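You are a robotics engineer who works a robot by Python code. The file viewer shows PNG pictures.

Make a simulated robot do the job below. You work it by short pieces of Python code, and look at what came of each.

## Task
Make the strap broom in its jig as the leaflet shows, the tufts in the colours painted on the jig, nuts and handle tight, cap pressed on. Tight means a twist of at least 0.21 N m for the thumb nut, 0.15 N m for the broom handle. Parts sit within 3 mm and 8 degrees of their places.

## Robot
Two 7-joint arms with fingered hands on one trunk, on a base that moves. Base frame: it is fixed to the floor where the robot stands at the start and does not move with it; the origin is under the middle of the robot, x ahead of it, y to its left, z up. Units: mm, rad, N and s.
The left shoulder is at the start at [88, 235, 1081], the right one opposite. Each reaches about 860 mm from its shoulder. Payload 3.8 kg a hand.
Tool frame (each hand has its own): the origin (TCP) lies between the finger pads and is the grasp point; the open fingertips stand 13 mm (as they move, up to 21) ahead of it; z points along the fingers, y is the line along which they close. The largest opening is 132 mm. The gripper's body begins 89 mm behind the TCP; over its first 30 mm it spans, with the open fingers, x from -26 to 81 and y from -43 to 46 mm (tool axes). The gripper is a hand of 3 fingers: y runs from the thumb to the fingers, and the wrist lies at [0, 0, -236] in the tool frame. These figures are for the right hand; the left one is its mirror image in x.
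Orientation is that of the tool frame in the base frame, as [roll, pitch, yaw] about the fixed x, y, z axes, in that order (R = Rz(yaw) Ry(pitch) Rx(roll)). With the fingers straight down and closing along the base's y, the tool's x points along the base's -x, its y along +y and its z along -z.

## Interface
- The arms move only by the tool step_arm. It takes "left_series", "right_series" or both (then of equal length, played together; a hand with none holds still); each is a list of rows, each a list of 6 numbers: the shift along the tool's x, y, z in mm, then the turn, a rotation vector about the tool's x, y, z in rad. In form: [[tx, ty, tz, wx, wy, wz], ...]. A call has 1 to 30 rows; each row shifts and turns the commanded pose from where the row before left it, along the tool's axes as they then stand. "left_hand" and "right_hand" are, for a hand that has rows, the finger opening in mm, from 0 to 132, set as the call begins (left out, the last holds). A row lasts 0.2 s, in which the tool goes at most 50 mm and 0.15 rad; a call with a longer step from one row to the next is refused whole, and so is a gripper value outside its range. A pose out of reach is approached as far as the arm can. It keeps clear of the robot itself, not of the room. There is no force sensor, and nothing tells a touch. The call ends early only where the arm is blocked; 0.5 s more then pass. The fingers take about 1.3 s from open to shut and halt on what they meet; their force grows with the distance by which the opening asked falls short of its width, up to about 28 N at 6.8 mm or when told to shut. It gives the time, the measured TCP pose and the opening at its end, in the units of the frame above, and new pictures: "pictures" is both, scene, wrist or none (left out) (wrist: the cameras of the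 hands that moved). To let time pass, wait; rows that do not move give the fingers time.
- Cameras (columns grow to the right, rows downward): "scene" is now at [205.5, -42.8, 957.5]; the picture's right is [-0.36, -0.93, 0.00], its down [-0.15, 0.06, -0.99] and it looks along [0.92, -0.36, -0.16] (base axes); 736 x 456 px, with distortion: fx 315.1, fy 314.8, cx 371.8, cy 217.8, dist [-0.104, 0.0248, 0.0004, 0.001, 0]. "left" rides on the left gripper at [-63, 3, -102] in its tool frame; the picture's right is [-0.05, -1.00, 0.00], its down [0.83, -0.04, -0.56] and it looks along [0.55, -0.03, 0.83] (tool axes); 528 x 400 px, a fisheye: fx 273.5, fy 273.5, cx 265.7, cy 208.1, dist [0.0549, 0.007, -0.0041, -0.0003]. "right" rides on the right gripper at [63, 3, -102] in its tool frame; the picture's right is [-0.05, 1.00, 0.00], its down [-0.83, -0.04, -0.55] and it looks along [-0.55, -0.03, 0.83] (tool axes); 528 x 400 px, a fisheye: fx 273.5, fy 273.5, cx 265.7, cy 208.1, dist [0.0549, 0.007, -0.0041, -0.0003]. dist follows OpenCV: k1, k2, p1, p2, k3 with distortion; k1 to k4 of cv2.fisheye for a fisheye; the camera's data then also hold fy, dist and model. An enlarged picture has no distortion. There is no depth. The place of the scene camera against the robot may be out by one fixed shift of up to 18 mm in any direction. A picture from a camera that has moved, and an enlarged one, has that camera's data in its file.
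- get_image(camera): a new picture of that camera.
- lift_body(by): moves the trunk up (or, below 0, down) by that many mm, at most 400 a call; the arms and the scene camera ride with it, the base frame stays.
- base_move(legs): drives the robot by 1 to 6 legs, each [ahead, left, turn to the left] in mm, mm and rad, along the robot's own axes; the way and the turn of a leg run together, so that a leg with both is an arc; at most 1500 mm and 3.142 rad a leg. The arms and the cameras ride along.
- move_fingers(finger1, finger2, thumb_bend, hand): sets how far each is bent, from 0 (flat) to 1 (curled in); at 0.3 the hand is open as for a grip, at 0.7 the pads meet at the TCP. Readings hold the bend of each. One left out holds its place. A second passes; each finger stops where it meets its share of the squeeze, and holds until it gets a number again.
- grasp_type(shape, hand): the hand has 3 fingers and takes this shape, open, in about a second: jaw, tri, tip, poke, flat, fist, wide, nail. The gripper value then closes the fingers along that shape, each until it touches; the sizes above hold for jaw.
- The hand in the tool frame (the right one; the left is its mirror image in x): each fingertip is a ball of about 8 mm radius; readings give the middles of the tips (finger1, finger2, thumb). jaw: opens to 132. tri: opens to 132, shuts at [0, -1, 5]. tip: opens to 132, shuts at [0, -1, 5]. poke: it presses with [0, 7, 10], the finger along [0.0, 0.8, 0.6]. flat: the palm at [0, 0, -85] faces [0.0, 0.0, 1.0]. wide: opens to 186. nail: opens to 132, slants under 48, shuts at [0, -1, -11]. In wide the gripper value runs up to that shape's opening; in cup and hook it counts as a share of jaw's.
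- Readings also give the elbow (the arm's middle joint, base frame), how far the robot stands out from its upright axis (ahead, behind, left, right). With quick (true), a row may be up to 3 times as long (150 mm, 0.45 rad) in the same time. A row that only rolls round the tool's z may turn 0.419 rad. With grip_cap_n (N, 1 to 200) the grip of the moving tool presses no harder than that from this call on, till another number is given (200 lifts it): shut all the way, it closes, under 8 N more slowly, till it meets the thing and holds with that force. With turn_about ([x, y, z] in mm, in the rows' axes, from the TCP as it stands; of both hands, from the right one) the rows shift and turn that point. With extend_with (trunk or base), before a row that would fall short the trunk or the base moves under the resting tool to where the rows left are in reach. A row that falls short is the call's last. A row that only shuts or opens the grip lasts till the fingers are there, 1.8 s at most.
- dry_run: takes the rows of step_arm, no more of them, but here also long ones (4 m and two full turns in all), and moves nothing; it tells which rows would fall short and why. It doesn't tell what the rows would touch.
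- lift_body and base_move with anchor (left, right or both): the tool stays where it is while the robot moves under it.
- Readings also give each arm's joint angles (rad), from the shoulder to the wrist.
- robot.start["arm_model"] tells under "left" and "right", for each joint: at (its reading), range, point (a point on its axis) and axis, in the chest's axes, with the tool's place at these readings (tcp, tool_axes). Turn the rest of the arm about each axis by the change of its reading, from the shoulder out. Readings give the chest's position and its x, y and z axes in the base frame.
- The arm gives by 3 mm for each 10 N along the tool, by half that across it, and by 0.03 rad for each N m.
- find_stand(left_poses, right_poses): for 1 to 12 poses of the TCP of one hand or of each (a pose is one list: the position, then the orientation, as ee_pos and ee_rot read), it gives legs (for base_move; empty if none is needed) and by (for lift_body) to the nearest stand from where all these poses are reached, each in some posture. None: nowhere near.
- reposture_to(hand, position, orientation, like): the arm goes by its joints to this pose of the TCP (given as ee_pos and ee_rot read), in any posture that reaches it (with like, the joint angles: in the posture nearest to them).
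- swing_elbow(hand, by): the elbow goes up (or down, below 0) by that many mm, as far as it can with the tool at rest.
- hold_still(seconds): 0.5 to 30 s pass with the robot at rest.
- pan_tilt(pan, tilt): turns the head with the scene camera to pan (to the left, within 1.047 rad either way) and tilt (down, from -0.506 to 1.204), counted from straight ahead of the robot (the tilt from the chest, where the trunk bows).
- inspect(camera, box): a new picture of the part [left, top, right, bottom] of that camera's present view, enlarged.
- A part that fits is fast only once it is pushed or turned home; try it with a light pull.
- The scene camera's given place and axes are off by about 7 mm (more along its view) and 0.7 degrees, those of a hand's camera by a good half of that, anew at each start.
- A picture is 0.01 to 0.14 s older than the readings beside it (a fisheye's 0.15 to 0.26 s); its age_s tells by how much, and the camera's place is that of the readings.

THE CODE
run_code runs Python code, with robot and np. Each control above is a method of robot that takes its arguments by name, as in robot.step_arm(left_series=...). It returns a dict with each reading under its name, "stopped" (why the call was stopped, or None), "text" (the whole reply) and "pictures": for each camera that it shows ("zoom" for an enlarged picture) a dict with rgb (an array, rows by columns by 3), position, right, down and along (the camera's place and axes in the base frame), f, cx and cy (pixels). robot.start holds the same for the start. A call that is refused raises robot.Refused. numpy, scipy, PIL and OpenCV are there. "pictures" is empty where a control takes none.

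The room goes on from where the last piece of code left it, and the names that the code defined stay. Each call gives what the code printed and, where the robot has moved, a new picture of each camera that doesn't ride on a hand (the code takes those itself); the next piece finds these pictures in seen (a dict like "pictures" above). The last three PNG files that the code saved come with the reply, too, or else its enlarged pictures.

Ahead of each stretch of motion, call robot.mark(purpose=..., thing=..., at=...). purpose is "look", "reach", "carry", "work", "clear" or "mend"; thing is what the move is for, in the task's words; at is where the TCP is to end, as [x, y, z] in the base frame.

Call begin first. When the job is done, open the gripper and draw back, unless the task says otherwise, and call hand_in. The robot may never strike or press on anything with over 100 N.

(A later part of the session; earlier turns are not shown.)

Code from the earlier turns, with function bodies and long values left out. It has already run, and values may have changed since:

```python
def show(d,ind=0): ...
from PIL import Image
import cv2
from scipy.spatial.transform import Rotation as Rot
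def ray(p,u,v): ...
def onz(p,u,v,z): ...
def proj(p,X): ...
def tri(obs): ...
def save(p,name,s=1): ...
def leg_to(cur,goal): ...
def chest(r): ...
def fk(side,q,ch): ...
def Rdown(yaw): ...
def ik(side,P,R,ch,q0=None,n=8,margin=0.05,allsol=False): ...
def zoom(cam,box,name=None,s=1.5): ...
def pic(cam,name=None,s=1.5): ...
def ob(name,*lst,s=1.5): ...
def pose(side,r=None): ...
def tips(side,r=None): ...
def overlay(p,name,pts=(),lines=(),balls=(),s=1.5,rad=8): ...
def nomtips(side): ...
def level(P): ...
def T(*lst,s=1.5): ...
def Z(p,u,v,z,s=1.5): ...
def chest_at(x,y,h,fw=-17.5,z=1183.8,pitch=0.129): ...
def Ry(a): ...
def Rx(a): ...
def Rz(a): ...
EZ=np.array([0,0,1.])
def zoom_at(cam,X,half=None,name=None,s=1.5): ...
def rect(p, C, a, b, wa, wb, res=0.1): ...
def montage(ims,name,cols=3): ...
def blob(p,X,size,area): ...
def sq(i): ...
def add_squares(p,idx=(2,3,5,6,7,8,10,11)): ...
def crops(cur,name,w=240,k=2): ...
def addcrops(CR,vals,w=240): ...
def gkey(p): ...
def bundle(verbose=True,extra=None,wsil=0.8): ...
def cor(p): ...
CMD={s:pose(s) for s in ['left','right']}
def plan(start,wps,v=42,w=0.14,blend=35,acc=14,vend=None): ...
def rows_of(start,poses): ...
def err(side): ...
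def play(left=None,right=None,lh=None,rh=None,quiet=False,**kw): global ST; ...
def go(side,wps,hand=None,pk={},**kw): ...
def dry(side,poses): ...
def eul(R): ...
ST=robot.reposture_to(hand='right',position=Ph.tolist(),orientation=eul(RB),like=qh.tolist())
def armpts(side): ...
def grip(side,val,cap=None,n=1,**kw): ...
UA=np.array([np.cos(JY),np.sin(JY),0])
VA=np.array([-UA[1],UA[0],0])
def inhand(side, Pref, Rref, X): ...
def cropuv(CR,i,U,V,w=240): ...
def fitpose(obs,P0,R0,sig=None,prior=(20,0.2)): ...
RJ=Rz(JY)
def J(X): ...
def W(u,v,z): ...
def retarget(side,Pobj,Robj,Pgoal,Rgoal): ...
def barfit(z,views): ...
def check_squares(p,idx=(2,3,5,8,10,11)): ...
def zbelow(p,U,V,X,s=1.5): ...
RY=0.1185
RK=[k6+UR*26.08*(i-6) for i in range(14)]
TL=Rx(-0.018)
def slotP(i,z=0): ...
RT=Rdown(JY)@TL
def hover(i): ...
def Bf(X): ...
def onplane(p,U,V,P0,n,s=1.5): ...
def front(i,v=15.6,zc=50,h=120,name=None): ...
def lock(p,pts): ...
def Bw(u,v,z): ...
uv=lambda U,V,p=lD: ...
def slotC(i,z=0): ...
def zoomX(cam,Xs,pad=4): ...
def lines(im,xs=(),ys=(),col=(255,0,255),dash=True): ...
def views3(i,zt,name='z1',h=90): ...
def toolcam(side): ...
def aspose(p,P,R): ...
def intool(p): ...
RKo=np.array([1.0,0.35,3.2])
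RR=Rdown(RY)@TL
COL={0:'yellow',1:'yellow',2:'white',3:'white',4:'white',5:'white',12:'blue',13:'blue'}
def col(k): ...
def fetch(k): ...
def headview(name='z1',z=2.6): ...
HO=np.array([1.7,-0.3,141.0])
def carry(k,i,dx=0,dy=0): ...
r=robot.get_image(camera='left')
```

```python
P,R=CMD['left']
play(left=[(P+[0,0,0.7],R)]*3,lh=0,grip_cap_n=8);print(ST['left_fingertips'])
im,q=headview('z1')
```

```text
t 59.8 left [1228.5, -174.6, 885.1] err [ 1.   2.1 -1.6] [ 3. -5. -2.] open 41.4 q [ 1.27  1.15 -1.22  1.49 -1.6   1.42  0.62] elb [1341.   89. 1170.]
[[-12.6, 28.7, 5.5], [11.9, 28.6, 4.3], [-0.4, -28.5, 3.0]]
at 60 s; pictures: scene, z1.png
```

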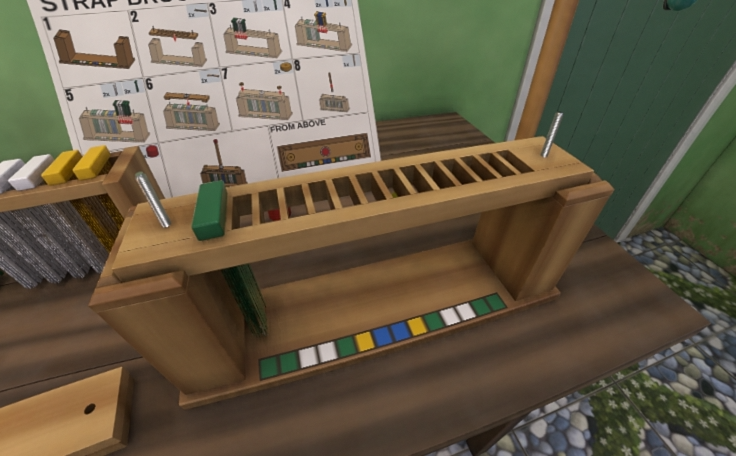

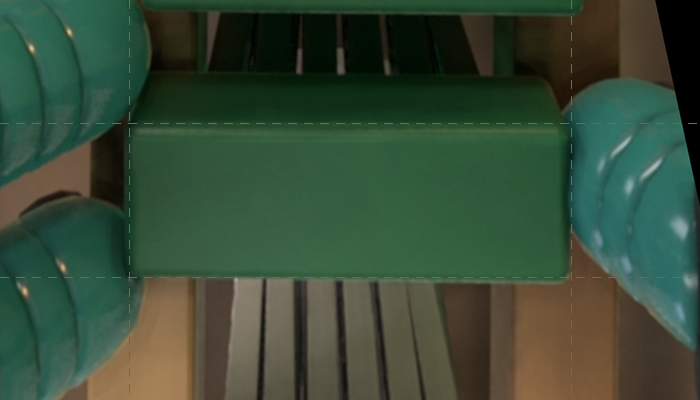

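```python
RKo=np.array([0.3,0.35,3.7])
def close():
    grip('left',0,cap=8,quiet=True);print('open',ST['left_opening'],ST['left_fingertips'])
    if not 37<ST['left_opening']<43: raise RuntimeError('grip')
def carry(k,i):
    P,R=CMD['left']
    H=slotC(i)+RJ@HO
    robot.mark(purpose='carry',thing=col(k)+' tuft',at=[float(x) for x in slotC(i,16)])
    top=np.array([P[0],P[1],1062.]);via=H+UA*(14 if i<3 else 25)-VA*50;via[2]=1056
    w=[(P+[0,0,12],R),(top,R),(via,RT),(H+[0,0,16],RT),(H,RT)] if i<4 else [(P+[0,0,12],R),(top,R),(H+[0,0,20]+UA*1-VA*2,RT),(H,RT)]
    go('left',w,pk=dict(v=42,acc=10,vend=3,blend=[0,22,25,8] if i<4 else [0,22,8]))
carry(7,1)
vs=views3(1,5);im,q=headview('z2')
```

```text
t 63.7 left [883.9, -71.6, 1033.4] err [-0.4  0.6 -0.2] [-2.  3.  2.] open 40.2 q [ 1.74  0.63 -1.19  1.84 -1.4   1.64  1.58] elb [1173.  -21. 1241.]
at 64 s; pictures: scene, z1.png, z2.png
```

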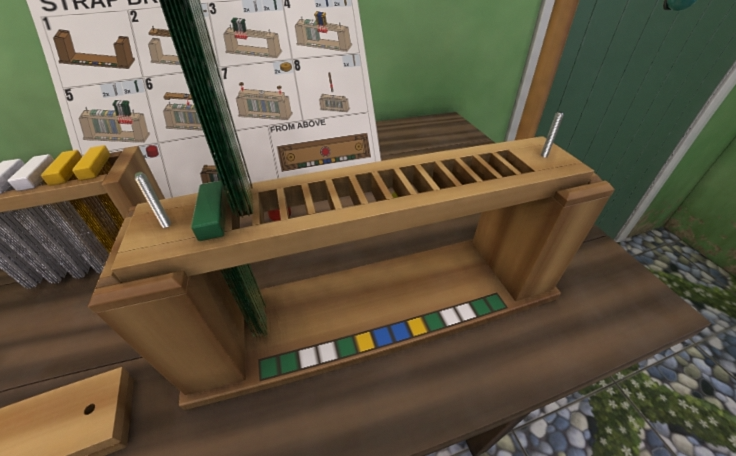

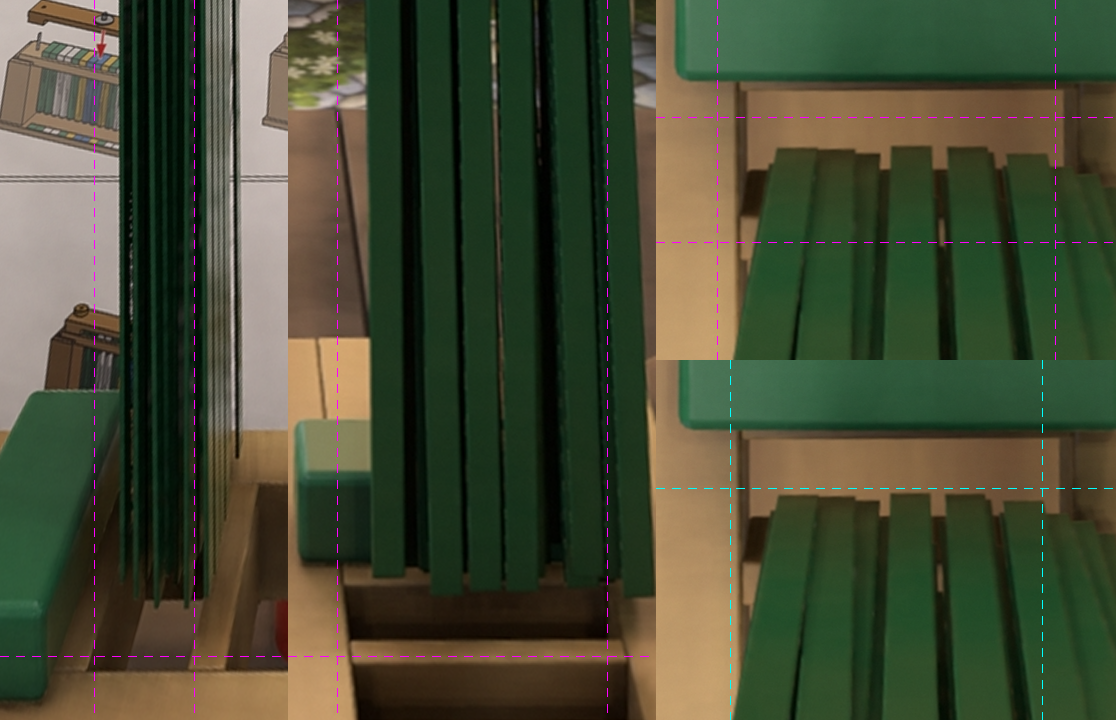

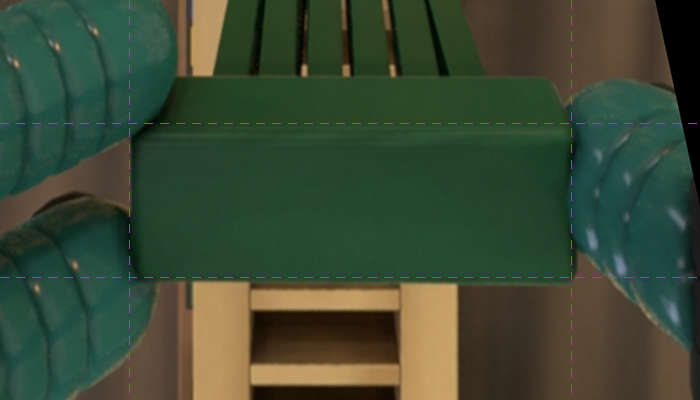

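```python
def adjust(du,dv,dz,tu=0,tv=0,yaw=0,L=135):
    """shift the tuft's tips; tu,tv: turn about the tips"""
    P,R=CMD['left'];tip=P-EZ*L;D=Rot.from_rotvec(RJ@np.array([tu,tv,yaw])).as_matrix()
    return tip+RJ@np.array([du,dv,dz])+D@(P-tip),D@R
a=adjust(3.1,2.9,-3.2,tu=0.010)
go('left',[a],pk=dict(v=6,acc=3))
vs=views3(1,4)
```

```text
t 64.5 left [886.9, -68.6, 1029.2] err [-0.3  1.7 -1.2] [ 2.  0. -2.] open 40.2 q [ 1.73  0.64 -1.19  1.85 -1.4   1.64  1.58] elb [1179.  -18. 1241.]
at 65 s; pictures: scene, z1.png
```

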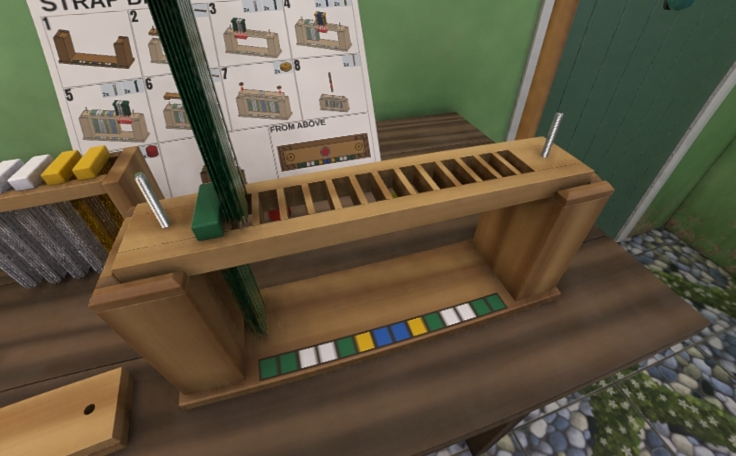

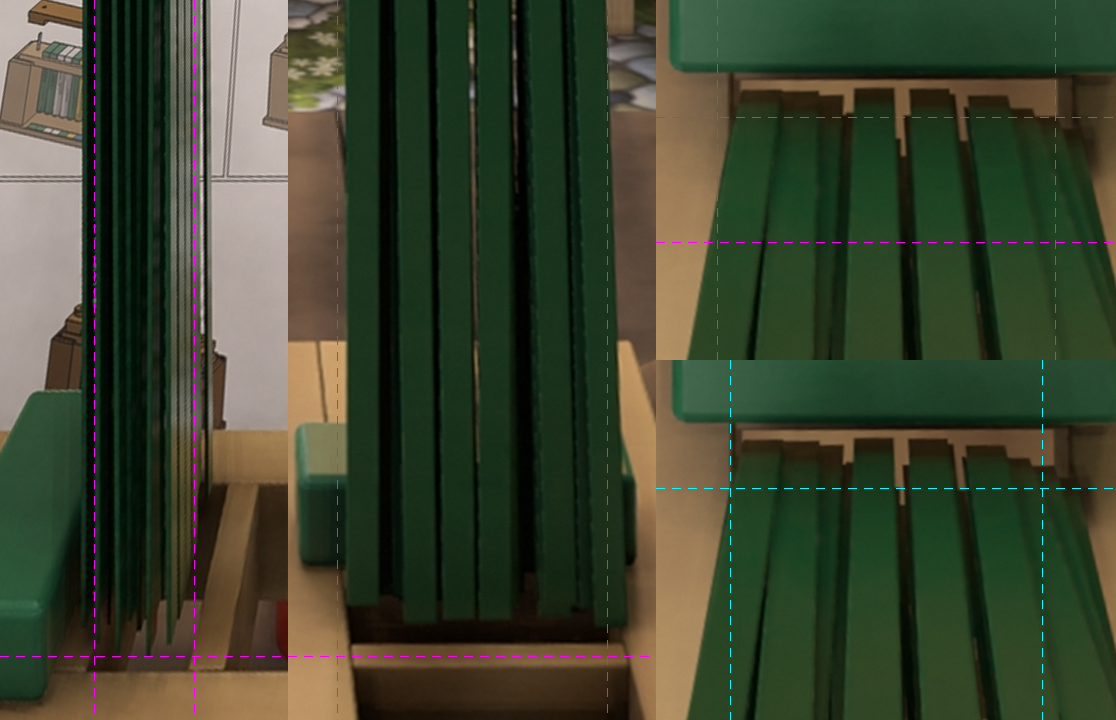

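```python
def views3(i,zt,name='z1',h=45):
    C=slotC(i)
    ps=zoomX('scene',[C+VA*15.6+UA*a+EZ*z for a in(-20,20) for z in(-8,h-8)])
    a,_=rect(ps,C+VA*15.6+EZ*(h/2-8),-UA,-EZ,36,h,0.1);a=lines(a,xs=[180-62.5,180+62.5],ys=[(h-8)*10])
    pr=zoomX('right',[C-UA*5.2+VA*a+EZ*z for a in(-25,25) for z in(-8,h-8)])
    b,_=rect(pr,C-UA*5.2+EZ*(h/2-8),-VA,-EZ,44,h,0.1);b=lines(b,xs=[220-169,220+169],ys=[(h-8)*10])
    pl=zoomX('left',[C+UA*u+VA*v for u in(-20,20) for v in(-28,28)])
    c,_=rect(pl,C+UA*5-VA*1.5,-VA,-UA,44,22,0.1)
    d,_=rect(pl,C+UA*5-VA*1.5+EZ*zt,-VA,-UA,44,22,0.1)
    Wd=Image.new('RGB',(360+440+440,450));Wd.paste(a,(0,0));Wd.paste(b,(360,0));Wd.paste(Image.fromarray(c),(800,0));Wd.paste(Image.fromarray(d),(800,225))
    Wd=Image.fromarray((255*(np.asarray(Wd)/255.)**0.7).astype(np.uint8));Wd.save(name+'.png')
    return ps,pr,pl
go('left',[adjust(-1.4,-0.3,-1.2)],pk=dict(v=6,acc=3))
vs=views3(1,3)
```

```text
t 65.2 left [886.8, -70.6, 1028.7] err [ 1.   0.2 -0.5] [-0. -0. -2.] open 40.2 q [ 1.73  0.63 -1.2   1.84 -1.4   1.64  1.58] elb [1177.  -20. 1241.]
at 65 s; pictures: scene, z1.png
```

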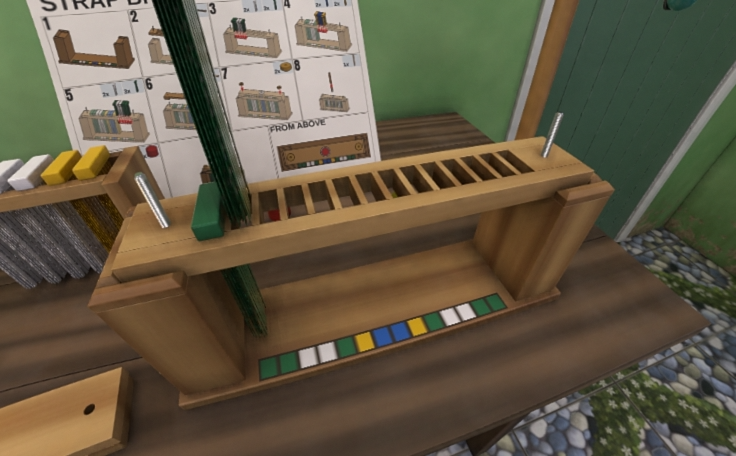

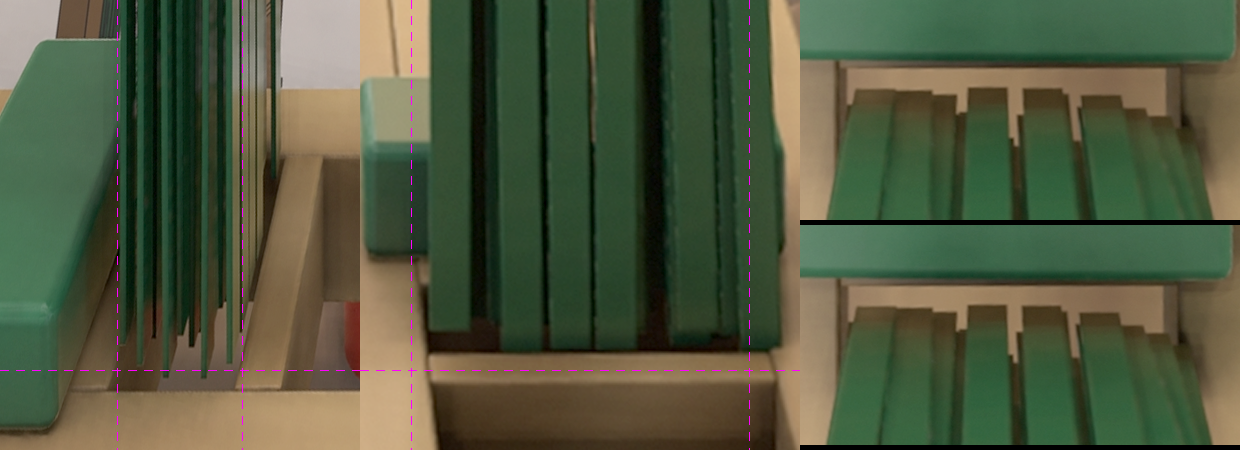

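```python
def snap():
    return cv2.cvtColor(zoom('left',[222,165,312,255])['rgb'],cv2.COLOR_RGB2GRAY).astype(np.float32)
def slid(a,b):
    # shift of the head's picture, in px of the enlargement (about 11 px per mm)
    t=a[150:400,60:470];r=cv2.matchTemplate(b[120:430,30:500],t,cv2.TM_CCOEFF_NORMED);_,m,_,l=cv2.minMaxLoc(r);return l[0]-30,l[1]-30,round(m,3)
def enter(du=0,dv=0,depth=6,**kw):
    a=snap();P,R=adjust(du,dv,0,**kw)
    play(left=[(P+[0,0,-0.5],R),(P+[0,0,-depth*0.4],R),(P+[0,0,-depth*0.75],R),(P+[0,0,-depth],R)],quiet=True)
    b=snap();s=slid(a,b);print('slid',s,'open',ST['left_opening']);montage([a.astype(np.uint8),b.astype(np.uint8)],'z2')
    return abs(s[0])<=3 and abs(s[1])<=3
ok=enter(0.2,0.5)
vs=views3(1,0)
```

```text
slid (6, 25, 0.89) open 40.2
at 66 s; pictures: scene, z2.png, z1.png
```

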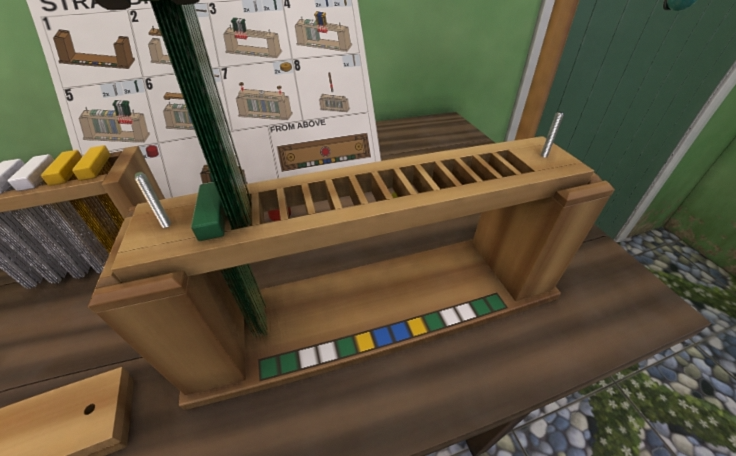

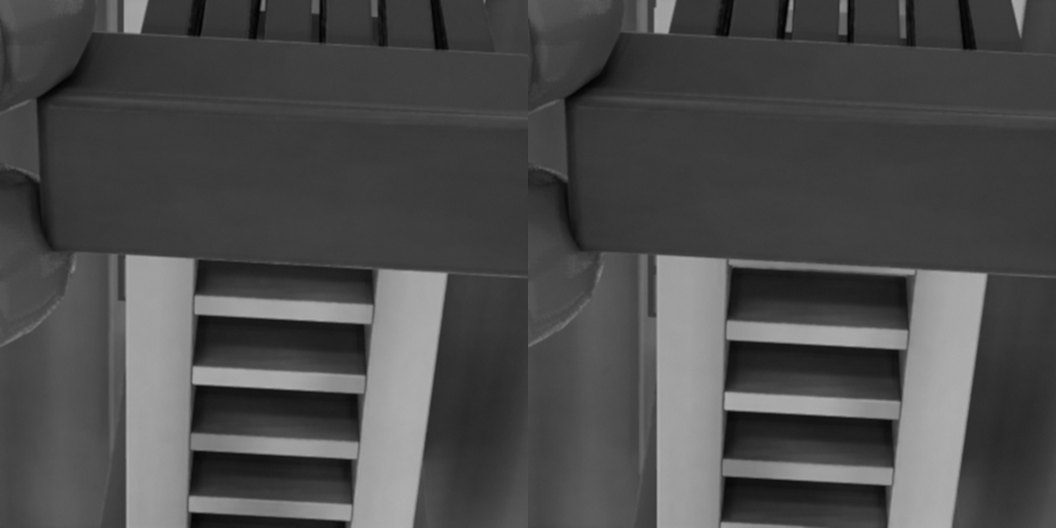

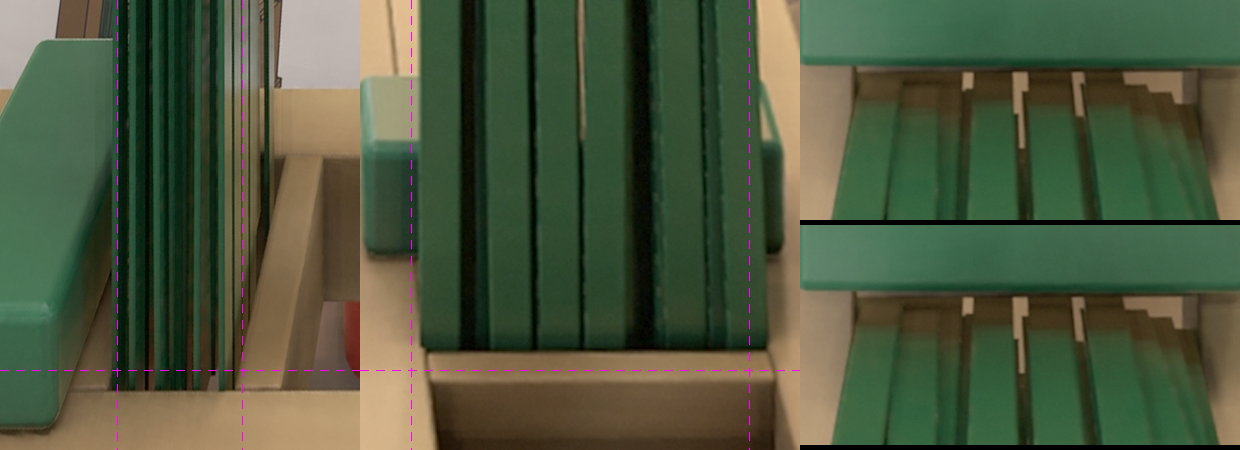

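```python
def slid(a,b):
    t=a[15:235,30:490];r=cv2.matchTemplate(b[0:262,5:520],t,cv2.TM_CCOEFF_NORMED);_,m,_,l=cv2.minMaxLoc(r);return l[0]-25,l[1]-15,round(m,3)
def enter(du=0,dv=0,depth=6,**kw):
    a=snap();P,R=adjust(du,dv,0,**kw)
    play(left=[(P+[0,0,-0.5],R),(P+[0,0,-depth*0.4],R),(P+[0,0,-depth*0.75],R),(P+[0,0,-depth],R)],quiet=True)
    b=snap();s=slid(a,b);print('slid',s,'open',ST['left_opening'])
    return abs(s[0])<=3 and abs(s[1])<=3
def home(i,z=23):
    P,R=CMD['left'];Q=P.copy();Q[2]=slotC(i)[2]+z
    a=snap()
    go('left',[(Q,R)],pk=dict(v=24,acc=8,vend=4))
    s=slid(a,snap());print('slid',s)
    if abs(s[1])>12: raise RuntimeError('slid on the way down')
    grip('left',54,quiet=True)
    return zoom('left',[185,90,355,260])
p=home(1)
fetch(5)
im,q=headview(None);montage([p['rgb'],im],'z1')
```

```text
t 68.2 left [885.8, -69.7, 913.6] err [-0.2  0.6 -2. ] [-0. -2. -2.] open 40.2 q [ 1.56  0.58 -1.34  1.86 -1.62  1.49  1.59] elb [1178.  -21. 1179.]
slid (5, 2, 0.332)
t 72.2 left [1176.4, -181.3, 885.7] err [ 0.4  1.4 -0.8] [ 7.  1. -3.] open 53.4 q [ 1.35  1.07 -1.29  1.52 -1.58  1.41  0.74] elb [1323.   69. 1174.]
at 72 s; pictures: scene, z1.png
```

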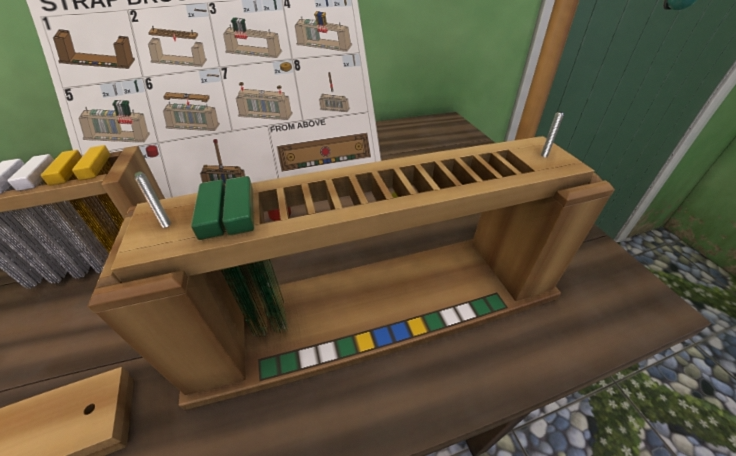

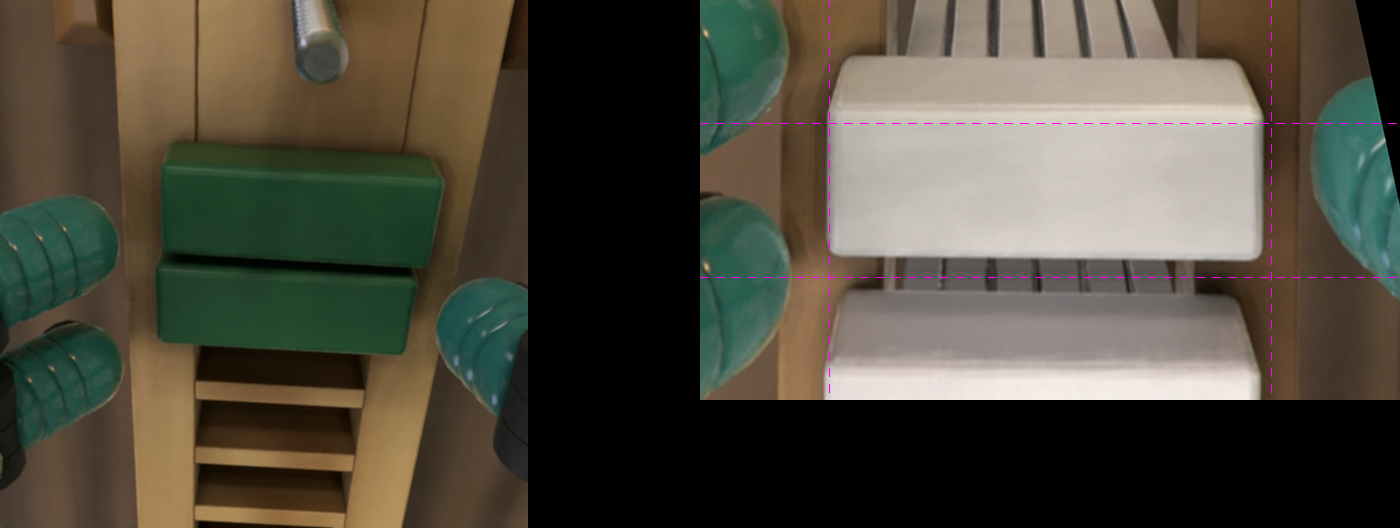

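```python
def headmeas():
    p=zoom('left',[195,130,345,280]);q=intool(p)
    im,_=rect(q,np.array([0,0,2.6]),TL.T@np.array([0,-1.,0]),np.array([1.,0,0]),70,40,0.1)
    f=cv2.GaussianBlur(im.astype(np.float32),(0,0),1.2);f=np.log(f+12)
    def edge(prof,a,b):
        g=np.linalg.norm(prof[2:]-prof[:-2],axis=1);return a+int(np.argmax(g[a-1:b-1]))
    pr=f[170:235].mean(0);l=edge(pr,108,150);r_=edge(pr,550,592);b=edge(f[:,220:480].mean(1),245,310)
    s=440./(r_-l);c=cor(q)['position']
    X=np.array([(b-199.5)/10,-((l+r_)/2-349.5)/10,2.6]);X=c+(X-c)*s;X[0]-=7.75
    return X,lines(im,xs=[l,r_],ys=[b])
def settle():
    X,im=headmeas();print('head',X.round(1))
    d=X-np.array([0,0,2.9]);d[1]=0 if abs(d[1])<1.2 else d[1]
    if np.abs(d).max()>3.5: im.save('z2.png');raise RuntimeError('head off')
    if abs(d[0])>0.8 or d[2]>0.6 or d[2]<-0.6 or d[1]!=0:
        P,R=CMD['left'];play(left=[(P+R@d,R)],quiet=True);X,im=headmeas();print('head',X.round(1))
    return im
im=settle();close();X,im2=headmeas();print(X)
montage([im,im2],'z2')
```

```text
head [-1.4  0.5  3.4]
head [-0.6  0.8  1.6]
open 40.4 [[-12.0, 28.8, 6.1], [11.8, 29.6, 4.9], [0.4, -28.3, 2.9]]
[1.29 1.3  3.61]
at 74 s; pictures: scene, z2.png
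```

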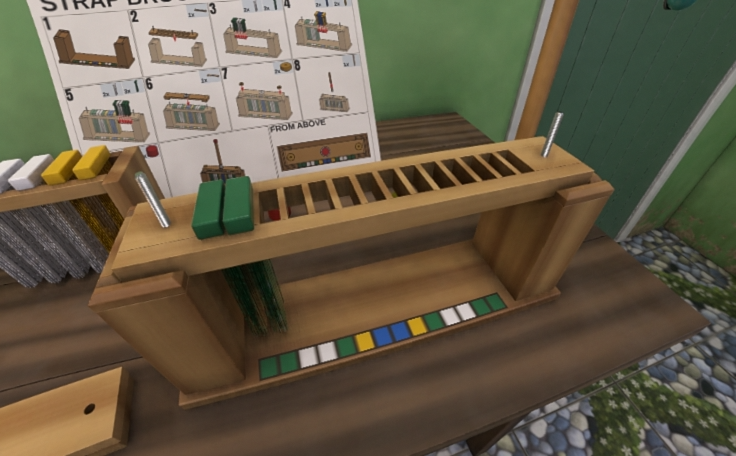

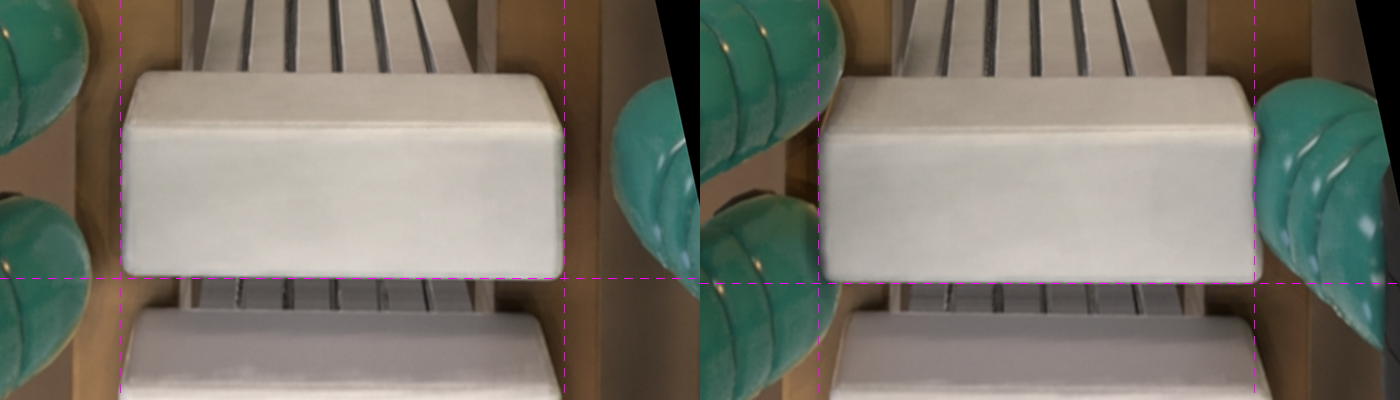

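```python
def headmeas():
    p=zoom('left',[195,130,345,280]);q=intool(p)
    im,_=rect(q,np.array([0,0,2.6]),TL.T@np.array([0,-1.,0]),np.array([1.,0,0]),70,40,0.1)
    f=cv2.GaussianBlur(im.astype(np.float32),(0,0),1.2)
    def edge(prof,a,b):
        g=np.linalg.norm(prof[2:]-prof[:-2],axis=1);return a+int(np.argmax(g[a-1:b-1]))
    pr=f[170:235].mean(0);l=edge(pr,108,150);r_=edge(pr,550,592);b=edge(f[:,220:480].mean(1),245,305)
    s=439./(r_-l);c=cor(q)['position']
    X=np.array([(b-199.5)/10,-((l+r_)/2-349.5)/10,2.6]);X=c+(X-c)*s;X[0]-=7.75
    return X,lines(im,xs=[l,r_],ys=[b])
HO=np.array([2.6,-0.3,139.5])
carry(5,2)
vs=views3(2,5)
```

```text
t 77.8 left [867.8, -73.8, 1031.2] err [-0.5  0.2 -0.9] [3. 4. 1.] open 38.2 q [ 1.78  0.59 -1.23  1.8  -1.39  1.61  1.59] elb [1161.  -23. 1254.]
at 78 s; pictures: scene, z1.png
```

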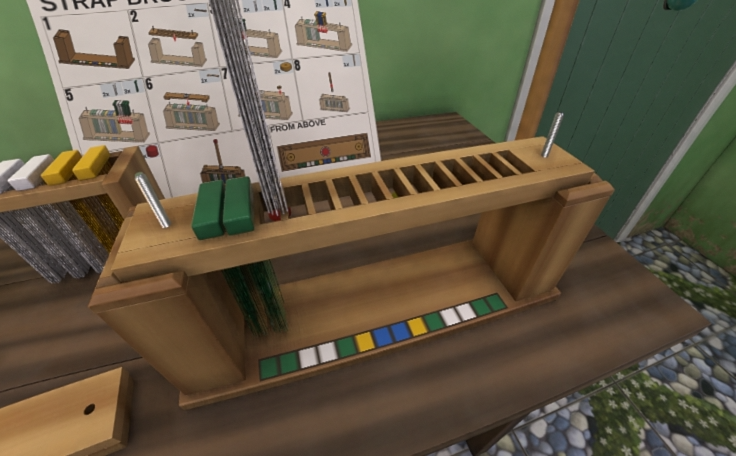

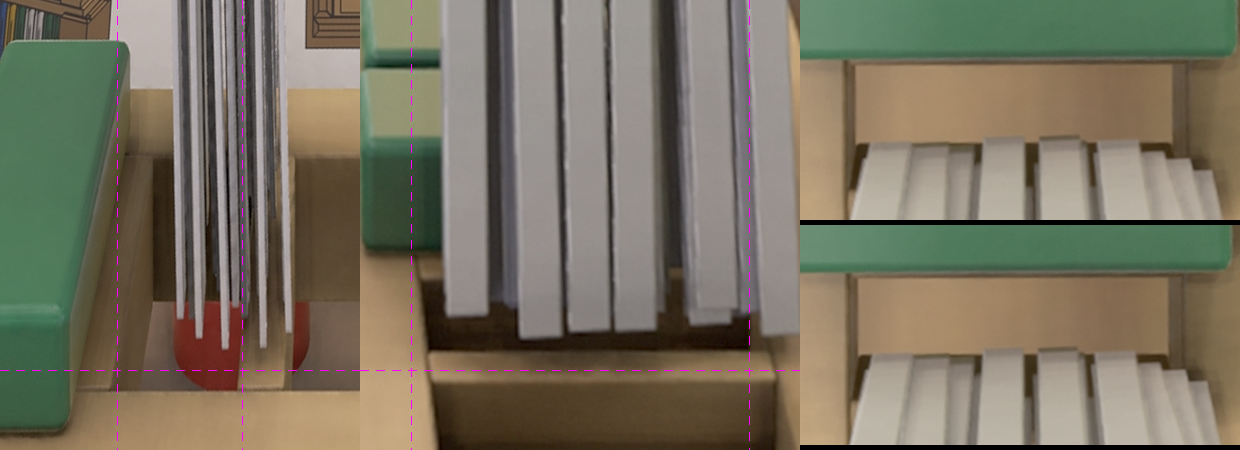

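```python
def tall(i,name='z1'):
    C=slotC(i);h=120
    ps=zoomX('scene',[C+VA*15.6+UA*a+EZ*z for a in(-20,20) for z in(-8,h-8)])
    a,_=rect(ps,C+VA*15.6+EZ*(h/2-8),-UA,-EZ,40,h,0.2);a=lines(a,xs=[100-31,100+31],ys=[(h-8)*5])
    pr=zoomX('right',[C-UA*5.2+VA*a+EZ*z for a in(-25,25) for z in(-8,h-8)])
    b,_=rect(pr,C-UA*5.2+EZ*(h/2-8),-VA,-EZ,50,h,0.2);b=lines(b,xs=[125-84,125+84],ys=[(h-8)*5])
    l=zoom('left',[195,100,345,250])
    Wd=Image.new('RGB',(450+528,600));Wd.paste(a,(0,0));Wd.paste(b,(200,0));Wd.paste(Image.fromarray(l['rgb']),(450,0));Wd.save(name+'.png')
tall(2)
```

```text
at 78 s; pictures: z1.png
```

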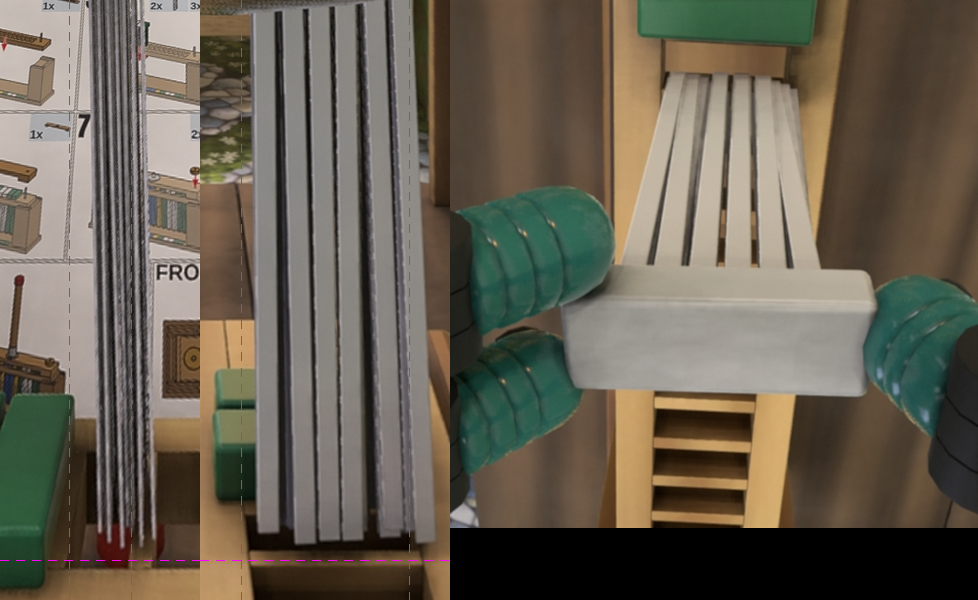

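```python
go('left',[adjust(3.9,0.8,-2.0,tu=0.010,tv=-0.010,yaw=-0.04)],pk=dict(v=6,acc=3,w=0.03))
vs=views3(2,4)
```

```text
t 78.6 left [870.7, -73.1, 1029.7] err [-0.1  1.1 -0.4] [2. 3. 3.] open 38.3 q [ 1.77  0.59 -1.23  1.79 -1.38  1.62  1.54] elb [1160.  -21. 1250.]
at 79 s; pictures: scene, z1.png
```

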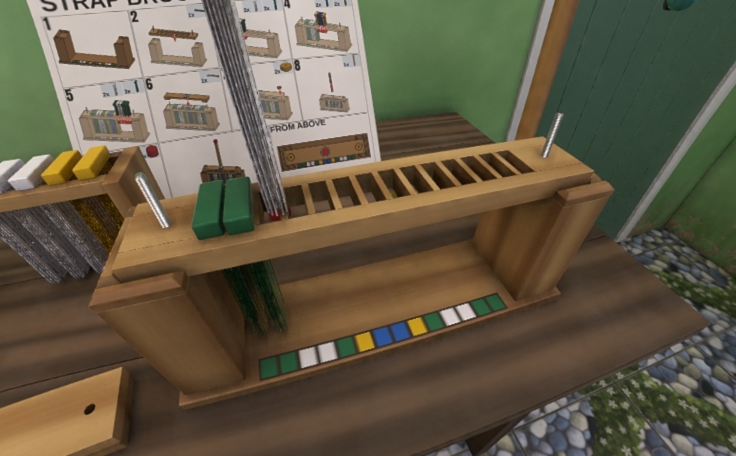

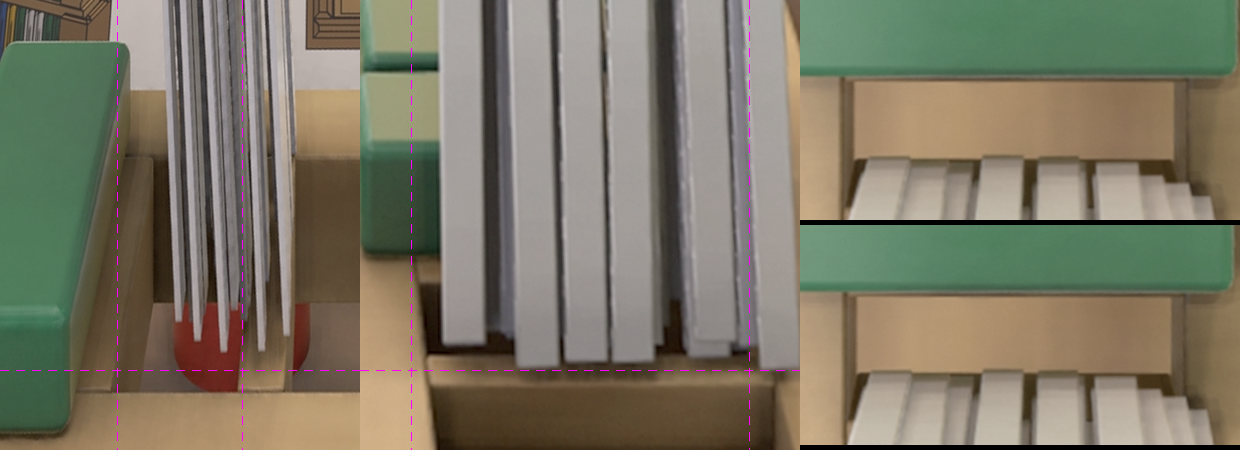

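```python
print([ (p['cam'],p['age_s']) for p in vs])
vs=views3(2,4);tall(2,'z2')
print([ (p['cam'],p['age_s']) for p in vs])
```

```text
[('scene', 0.024), ('right', 0.218), ('left', 0.194)]
[('scene', 0.024), ('right', 0.218), ('left', 0.194)]
at 79 s; pictures: z1.png, z2.png
```

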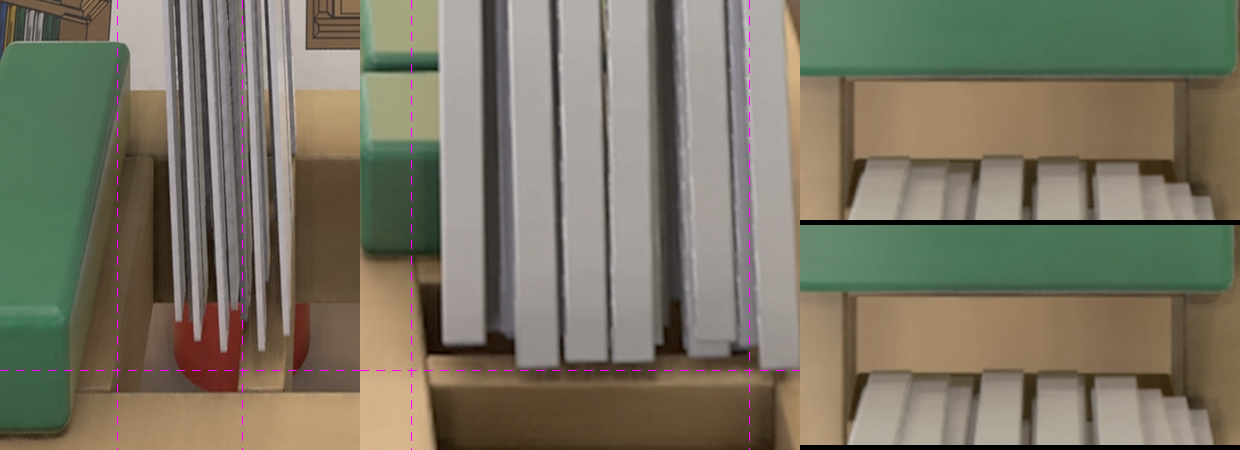

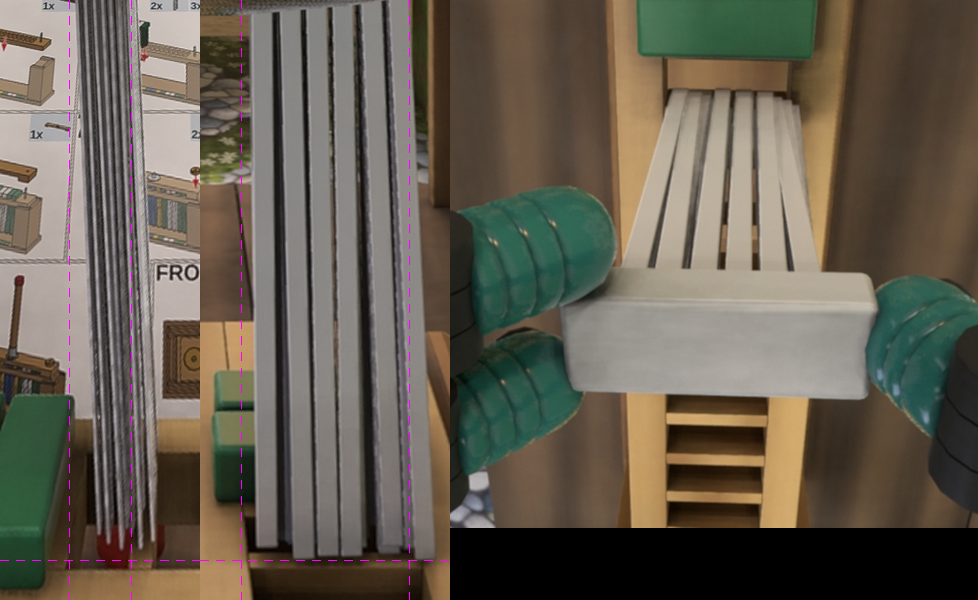

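```python
def fine(a,n=2,hold=2):
    P,R=CMD['left'];ps=[(P+(a[0]-P)*t,R@Rot.from_rotvec(t*Rot.from_matrix(R.T@a[1]).as_rotvec()).as_matrix()) for t in np.arange(1,n+1)/n]
    play(left=ps+[a]*hold)
P,R=CMD['left'];D=Rot.from_rotvec(VA*(-0.030)).as_matrix()
play(left=[(P+[0,0,2.5],R),(P+[0,0,5],R),(P+[0,0,5]+UA*0.5,D@R),(P+[0,0,5]+UA*0.5,D@R),(P+[0,0,5]+UA*0.5,D@R)])
vs=views3(2,6);tall(2,'z2')
```

```text
t 79.6 left [870.3, -73.0, 1033.8] err [-1.   1.2 -1.3] [5. 5. 3.] open 38.3 q [ 1.79  0.57 -1.23  1.77 -1.37  1.65  1.54] elb [1156.  -25. 1253.]
at 80 s; pictures: scene, z1.png, z2.png
```

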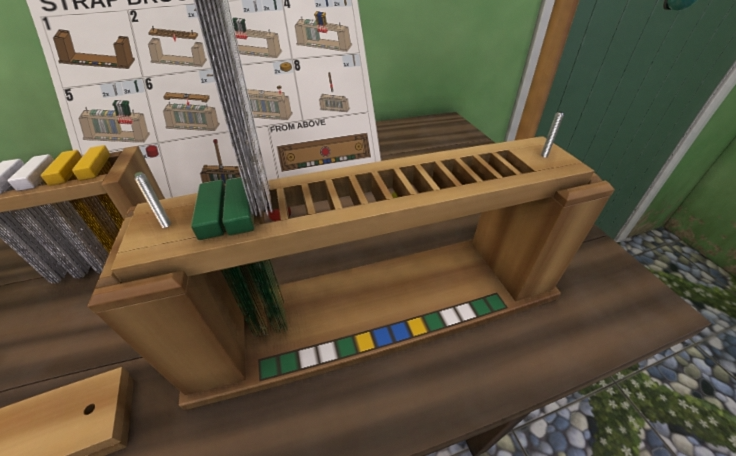

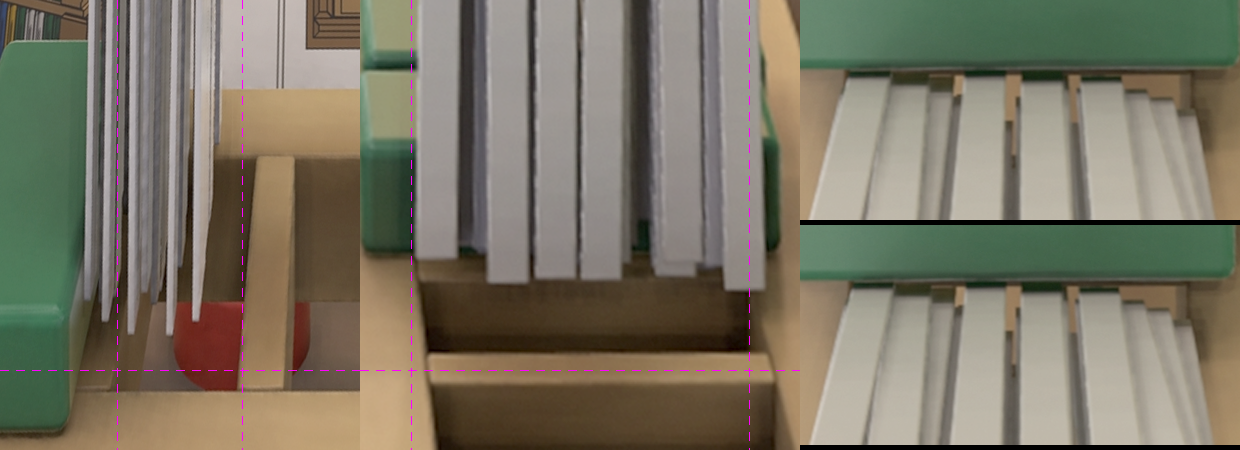

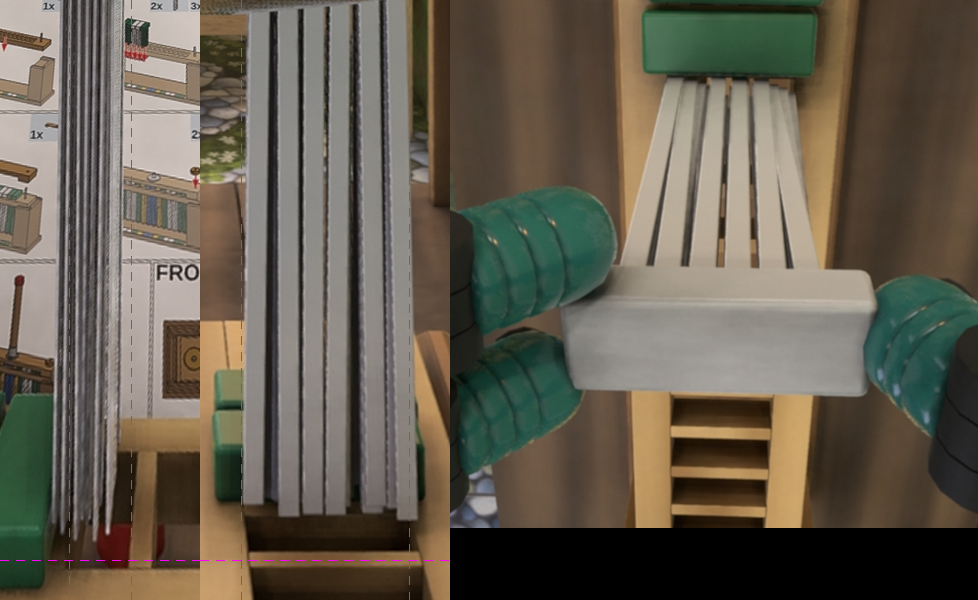

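```python
P,R=CMD['left'];D=Rot.from_rotvec(VA*(0.025)).as_matrix()
fine((P-VA*0.8-UA*0.3,D@R))
vs=views3(2,6)
```

```text
t 80.5 left [870.4, -72.8, 1033.1] err [-0.7  2.2 -2. ] [5. 3. 3.] open 38.3 q [ 1.78  0.59 -1.22  1.78 -1.37  1.63  1.54] elb [1161.  -23. 1250.]
at 81 s; pictures: scene, z1.png
```

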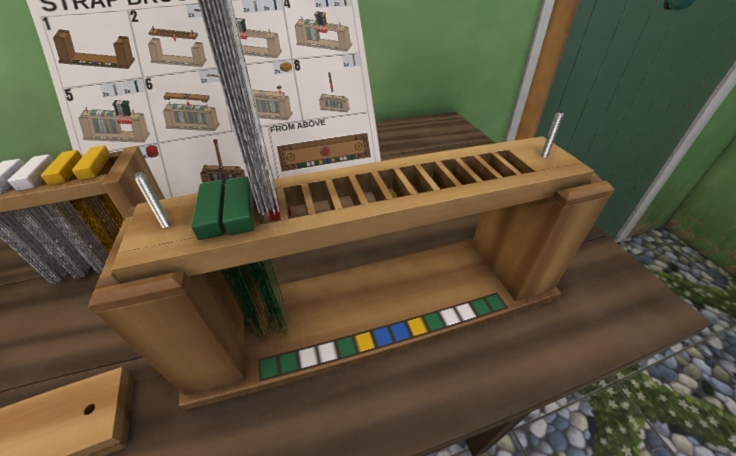

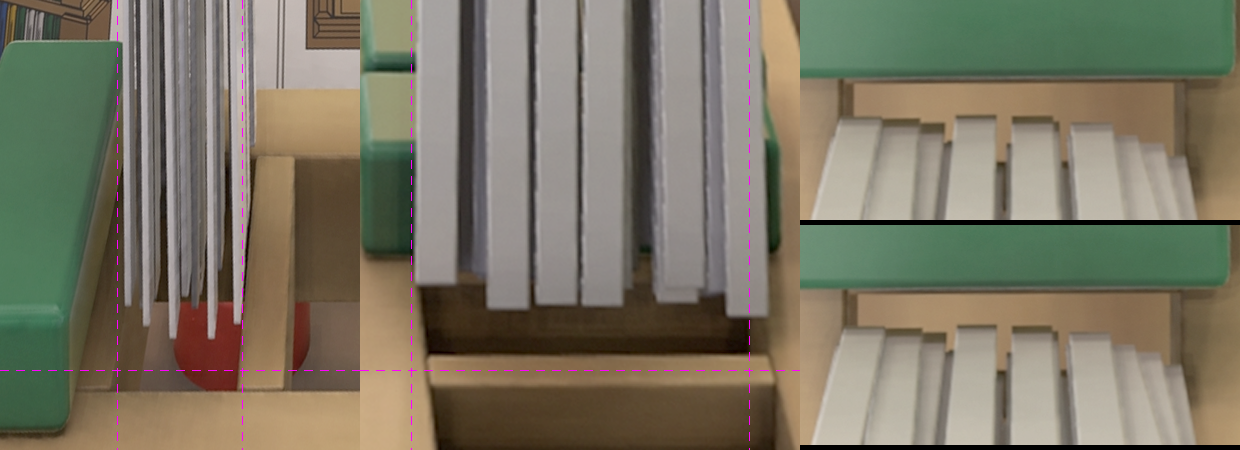

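```python
def enter(du=0,dv=0,depth=8,**kw):
    a=snap();P,R=adjust(du,dv,0,**kw)
    play(left=[(P+[0,0,-0.5],R),(P+[0,0,-depth*0.3],R),(P+[0,0,-depth*0.6],R),(P+[0,0,-depth*0.85],R),(P+[0,0,-depth],R),(P+[0,0,-depth],R)],quiet=True)
    b=snap();s=slid(a,b);print('slid',s,'open',ST['left_opening'])
    return abs(s[0])<=3 and abs(s[1])<=3
ok=enter(0.7,-1.0,8)
vs=views3(2,0)
```

```text
slid (0, 0, 0.978) open 38.3
at 82 s; pictures: scene, z1.png
```

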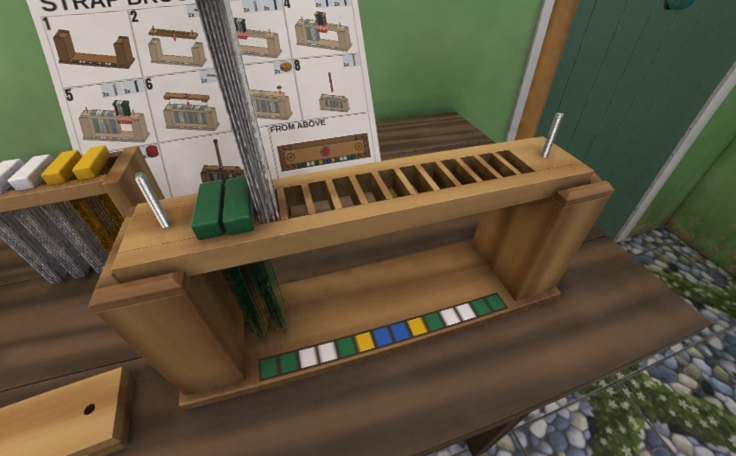

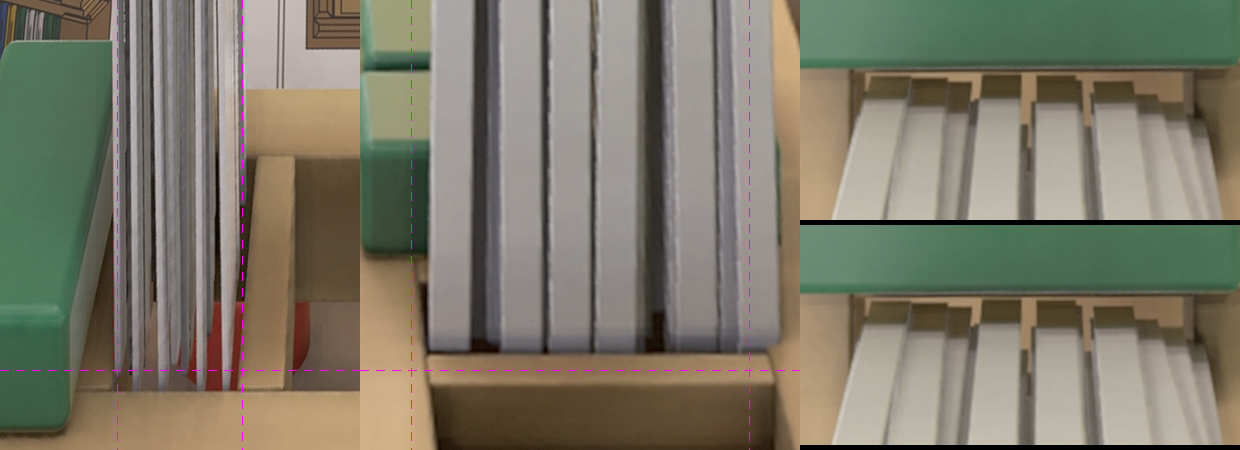

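```python
def go(side,wps,hand=None,pk={},hold=0,**kw):
    ps=plan(CMD[side],wps,**pk);return play(**{side:ps+[ps[-1]]*hold,side[0]+'h':hand},**kw)
def fetch(k):
    G=RK[k]+RKo;P,R=CMD['left']
    robot.mark(purpose='reach',thing=col(k)+' tuft',at=[float(x) for x in G])
    up=P.copy();up[2]=962
    go('left',[(up,R),(np.array([G[0],G[1],955]),RR),(G+[0,0,16],RR),(G,RR)],hand=54,pk=dict(v=45,acc=13,vend=3,blend=[28,32,4]),hold=1,quiet=True)
def settle():
    X,im=headmeas();print('head',X.round(1))
    d=X-np.array([0.1,0,2.8]);d[1]=0 if abs(d[1])<1.5 else d[1]
    if np.abs(d).max()>3.5: im.save('z2.png');raise RuntimeError('head off')
    if abs(d[0])>0.8 or abs(d[2])>0.7 or d[1]!=0:
        P,R=CMD['left'];play(left=[(P+R@d*0.8,R)]*2,quiet=True);X,im=headmeas();print('head',X.round(1))
    return im
def close(val=39.5):
    grip('left',val,cap=200,quiet=True);print('open',ST['left_opening'],ST['left_fingertips'])
    if not 37<ST['left_opening']<43: raise RuntimeError('grip')
p=home(2)
fetch(4)
im=settle();close();im2,q=headview(None)
montage([p['rgb'],im,im2],'z1',2)
```

```text
t 84.0 left [869.7, -75.0, 917.4] err [-2.2  0.9  1.8] [4. 1. 2.] open 38.6 q [ 1.62  0.53 -1.39  1.79 -1.58  1.47  1.54] elb [1160.  -27. 1187.]
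slid (-25, 27, 0.583)
Traceback (most recent call last):
  File "code71", line 19, in <module>
    p=home(2)
  File "code62", line 14, in home
    if abs(s[1])>12: raise RuntimeError('slid on the way down')
                     ^^^^^^^^^^^^^^^^^^^^^^^^^^^^^^^^^^^^^^^^^^
RuntimeError: slid on the way down
at 84 s; pictures: scene, 402_zoom.png, 404_zoom.png
```

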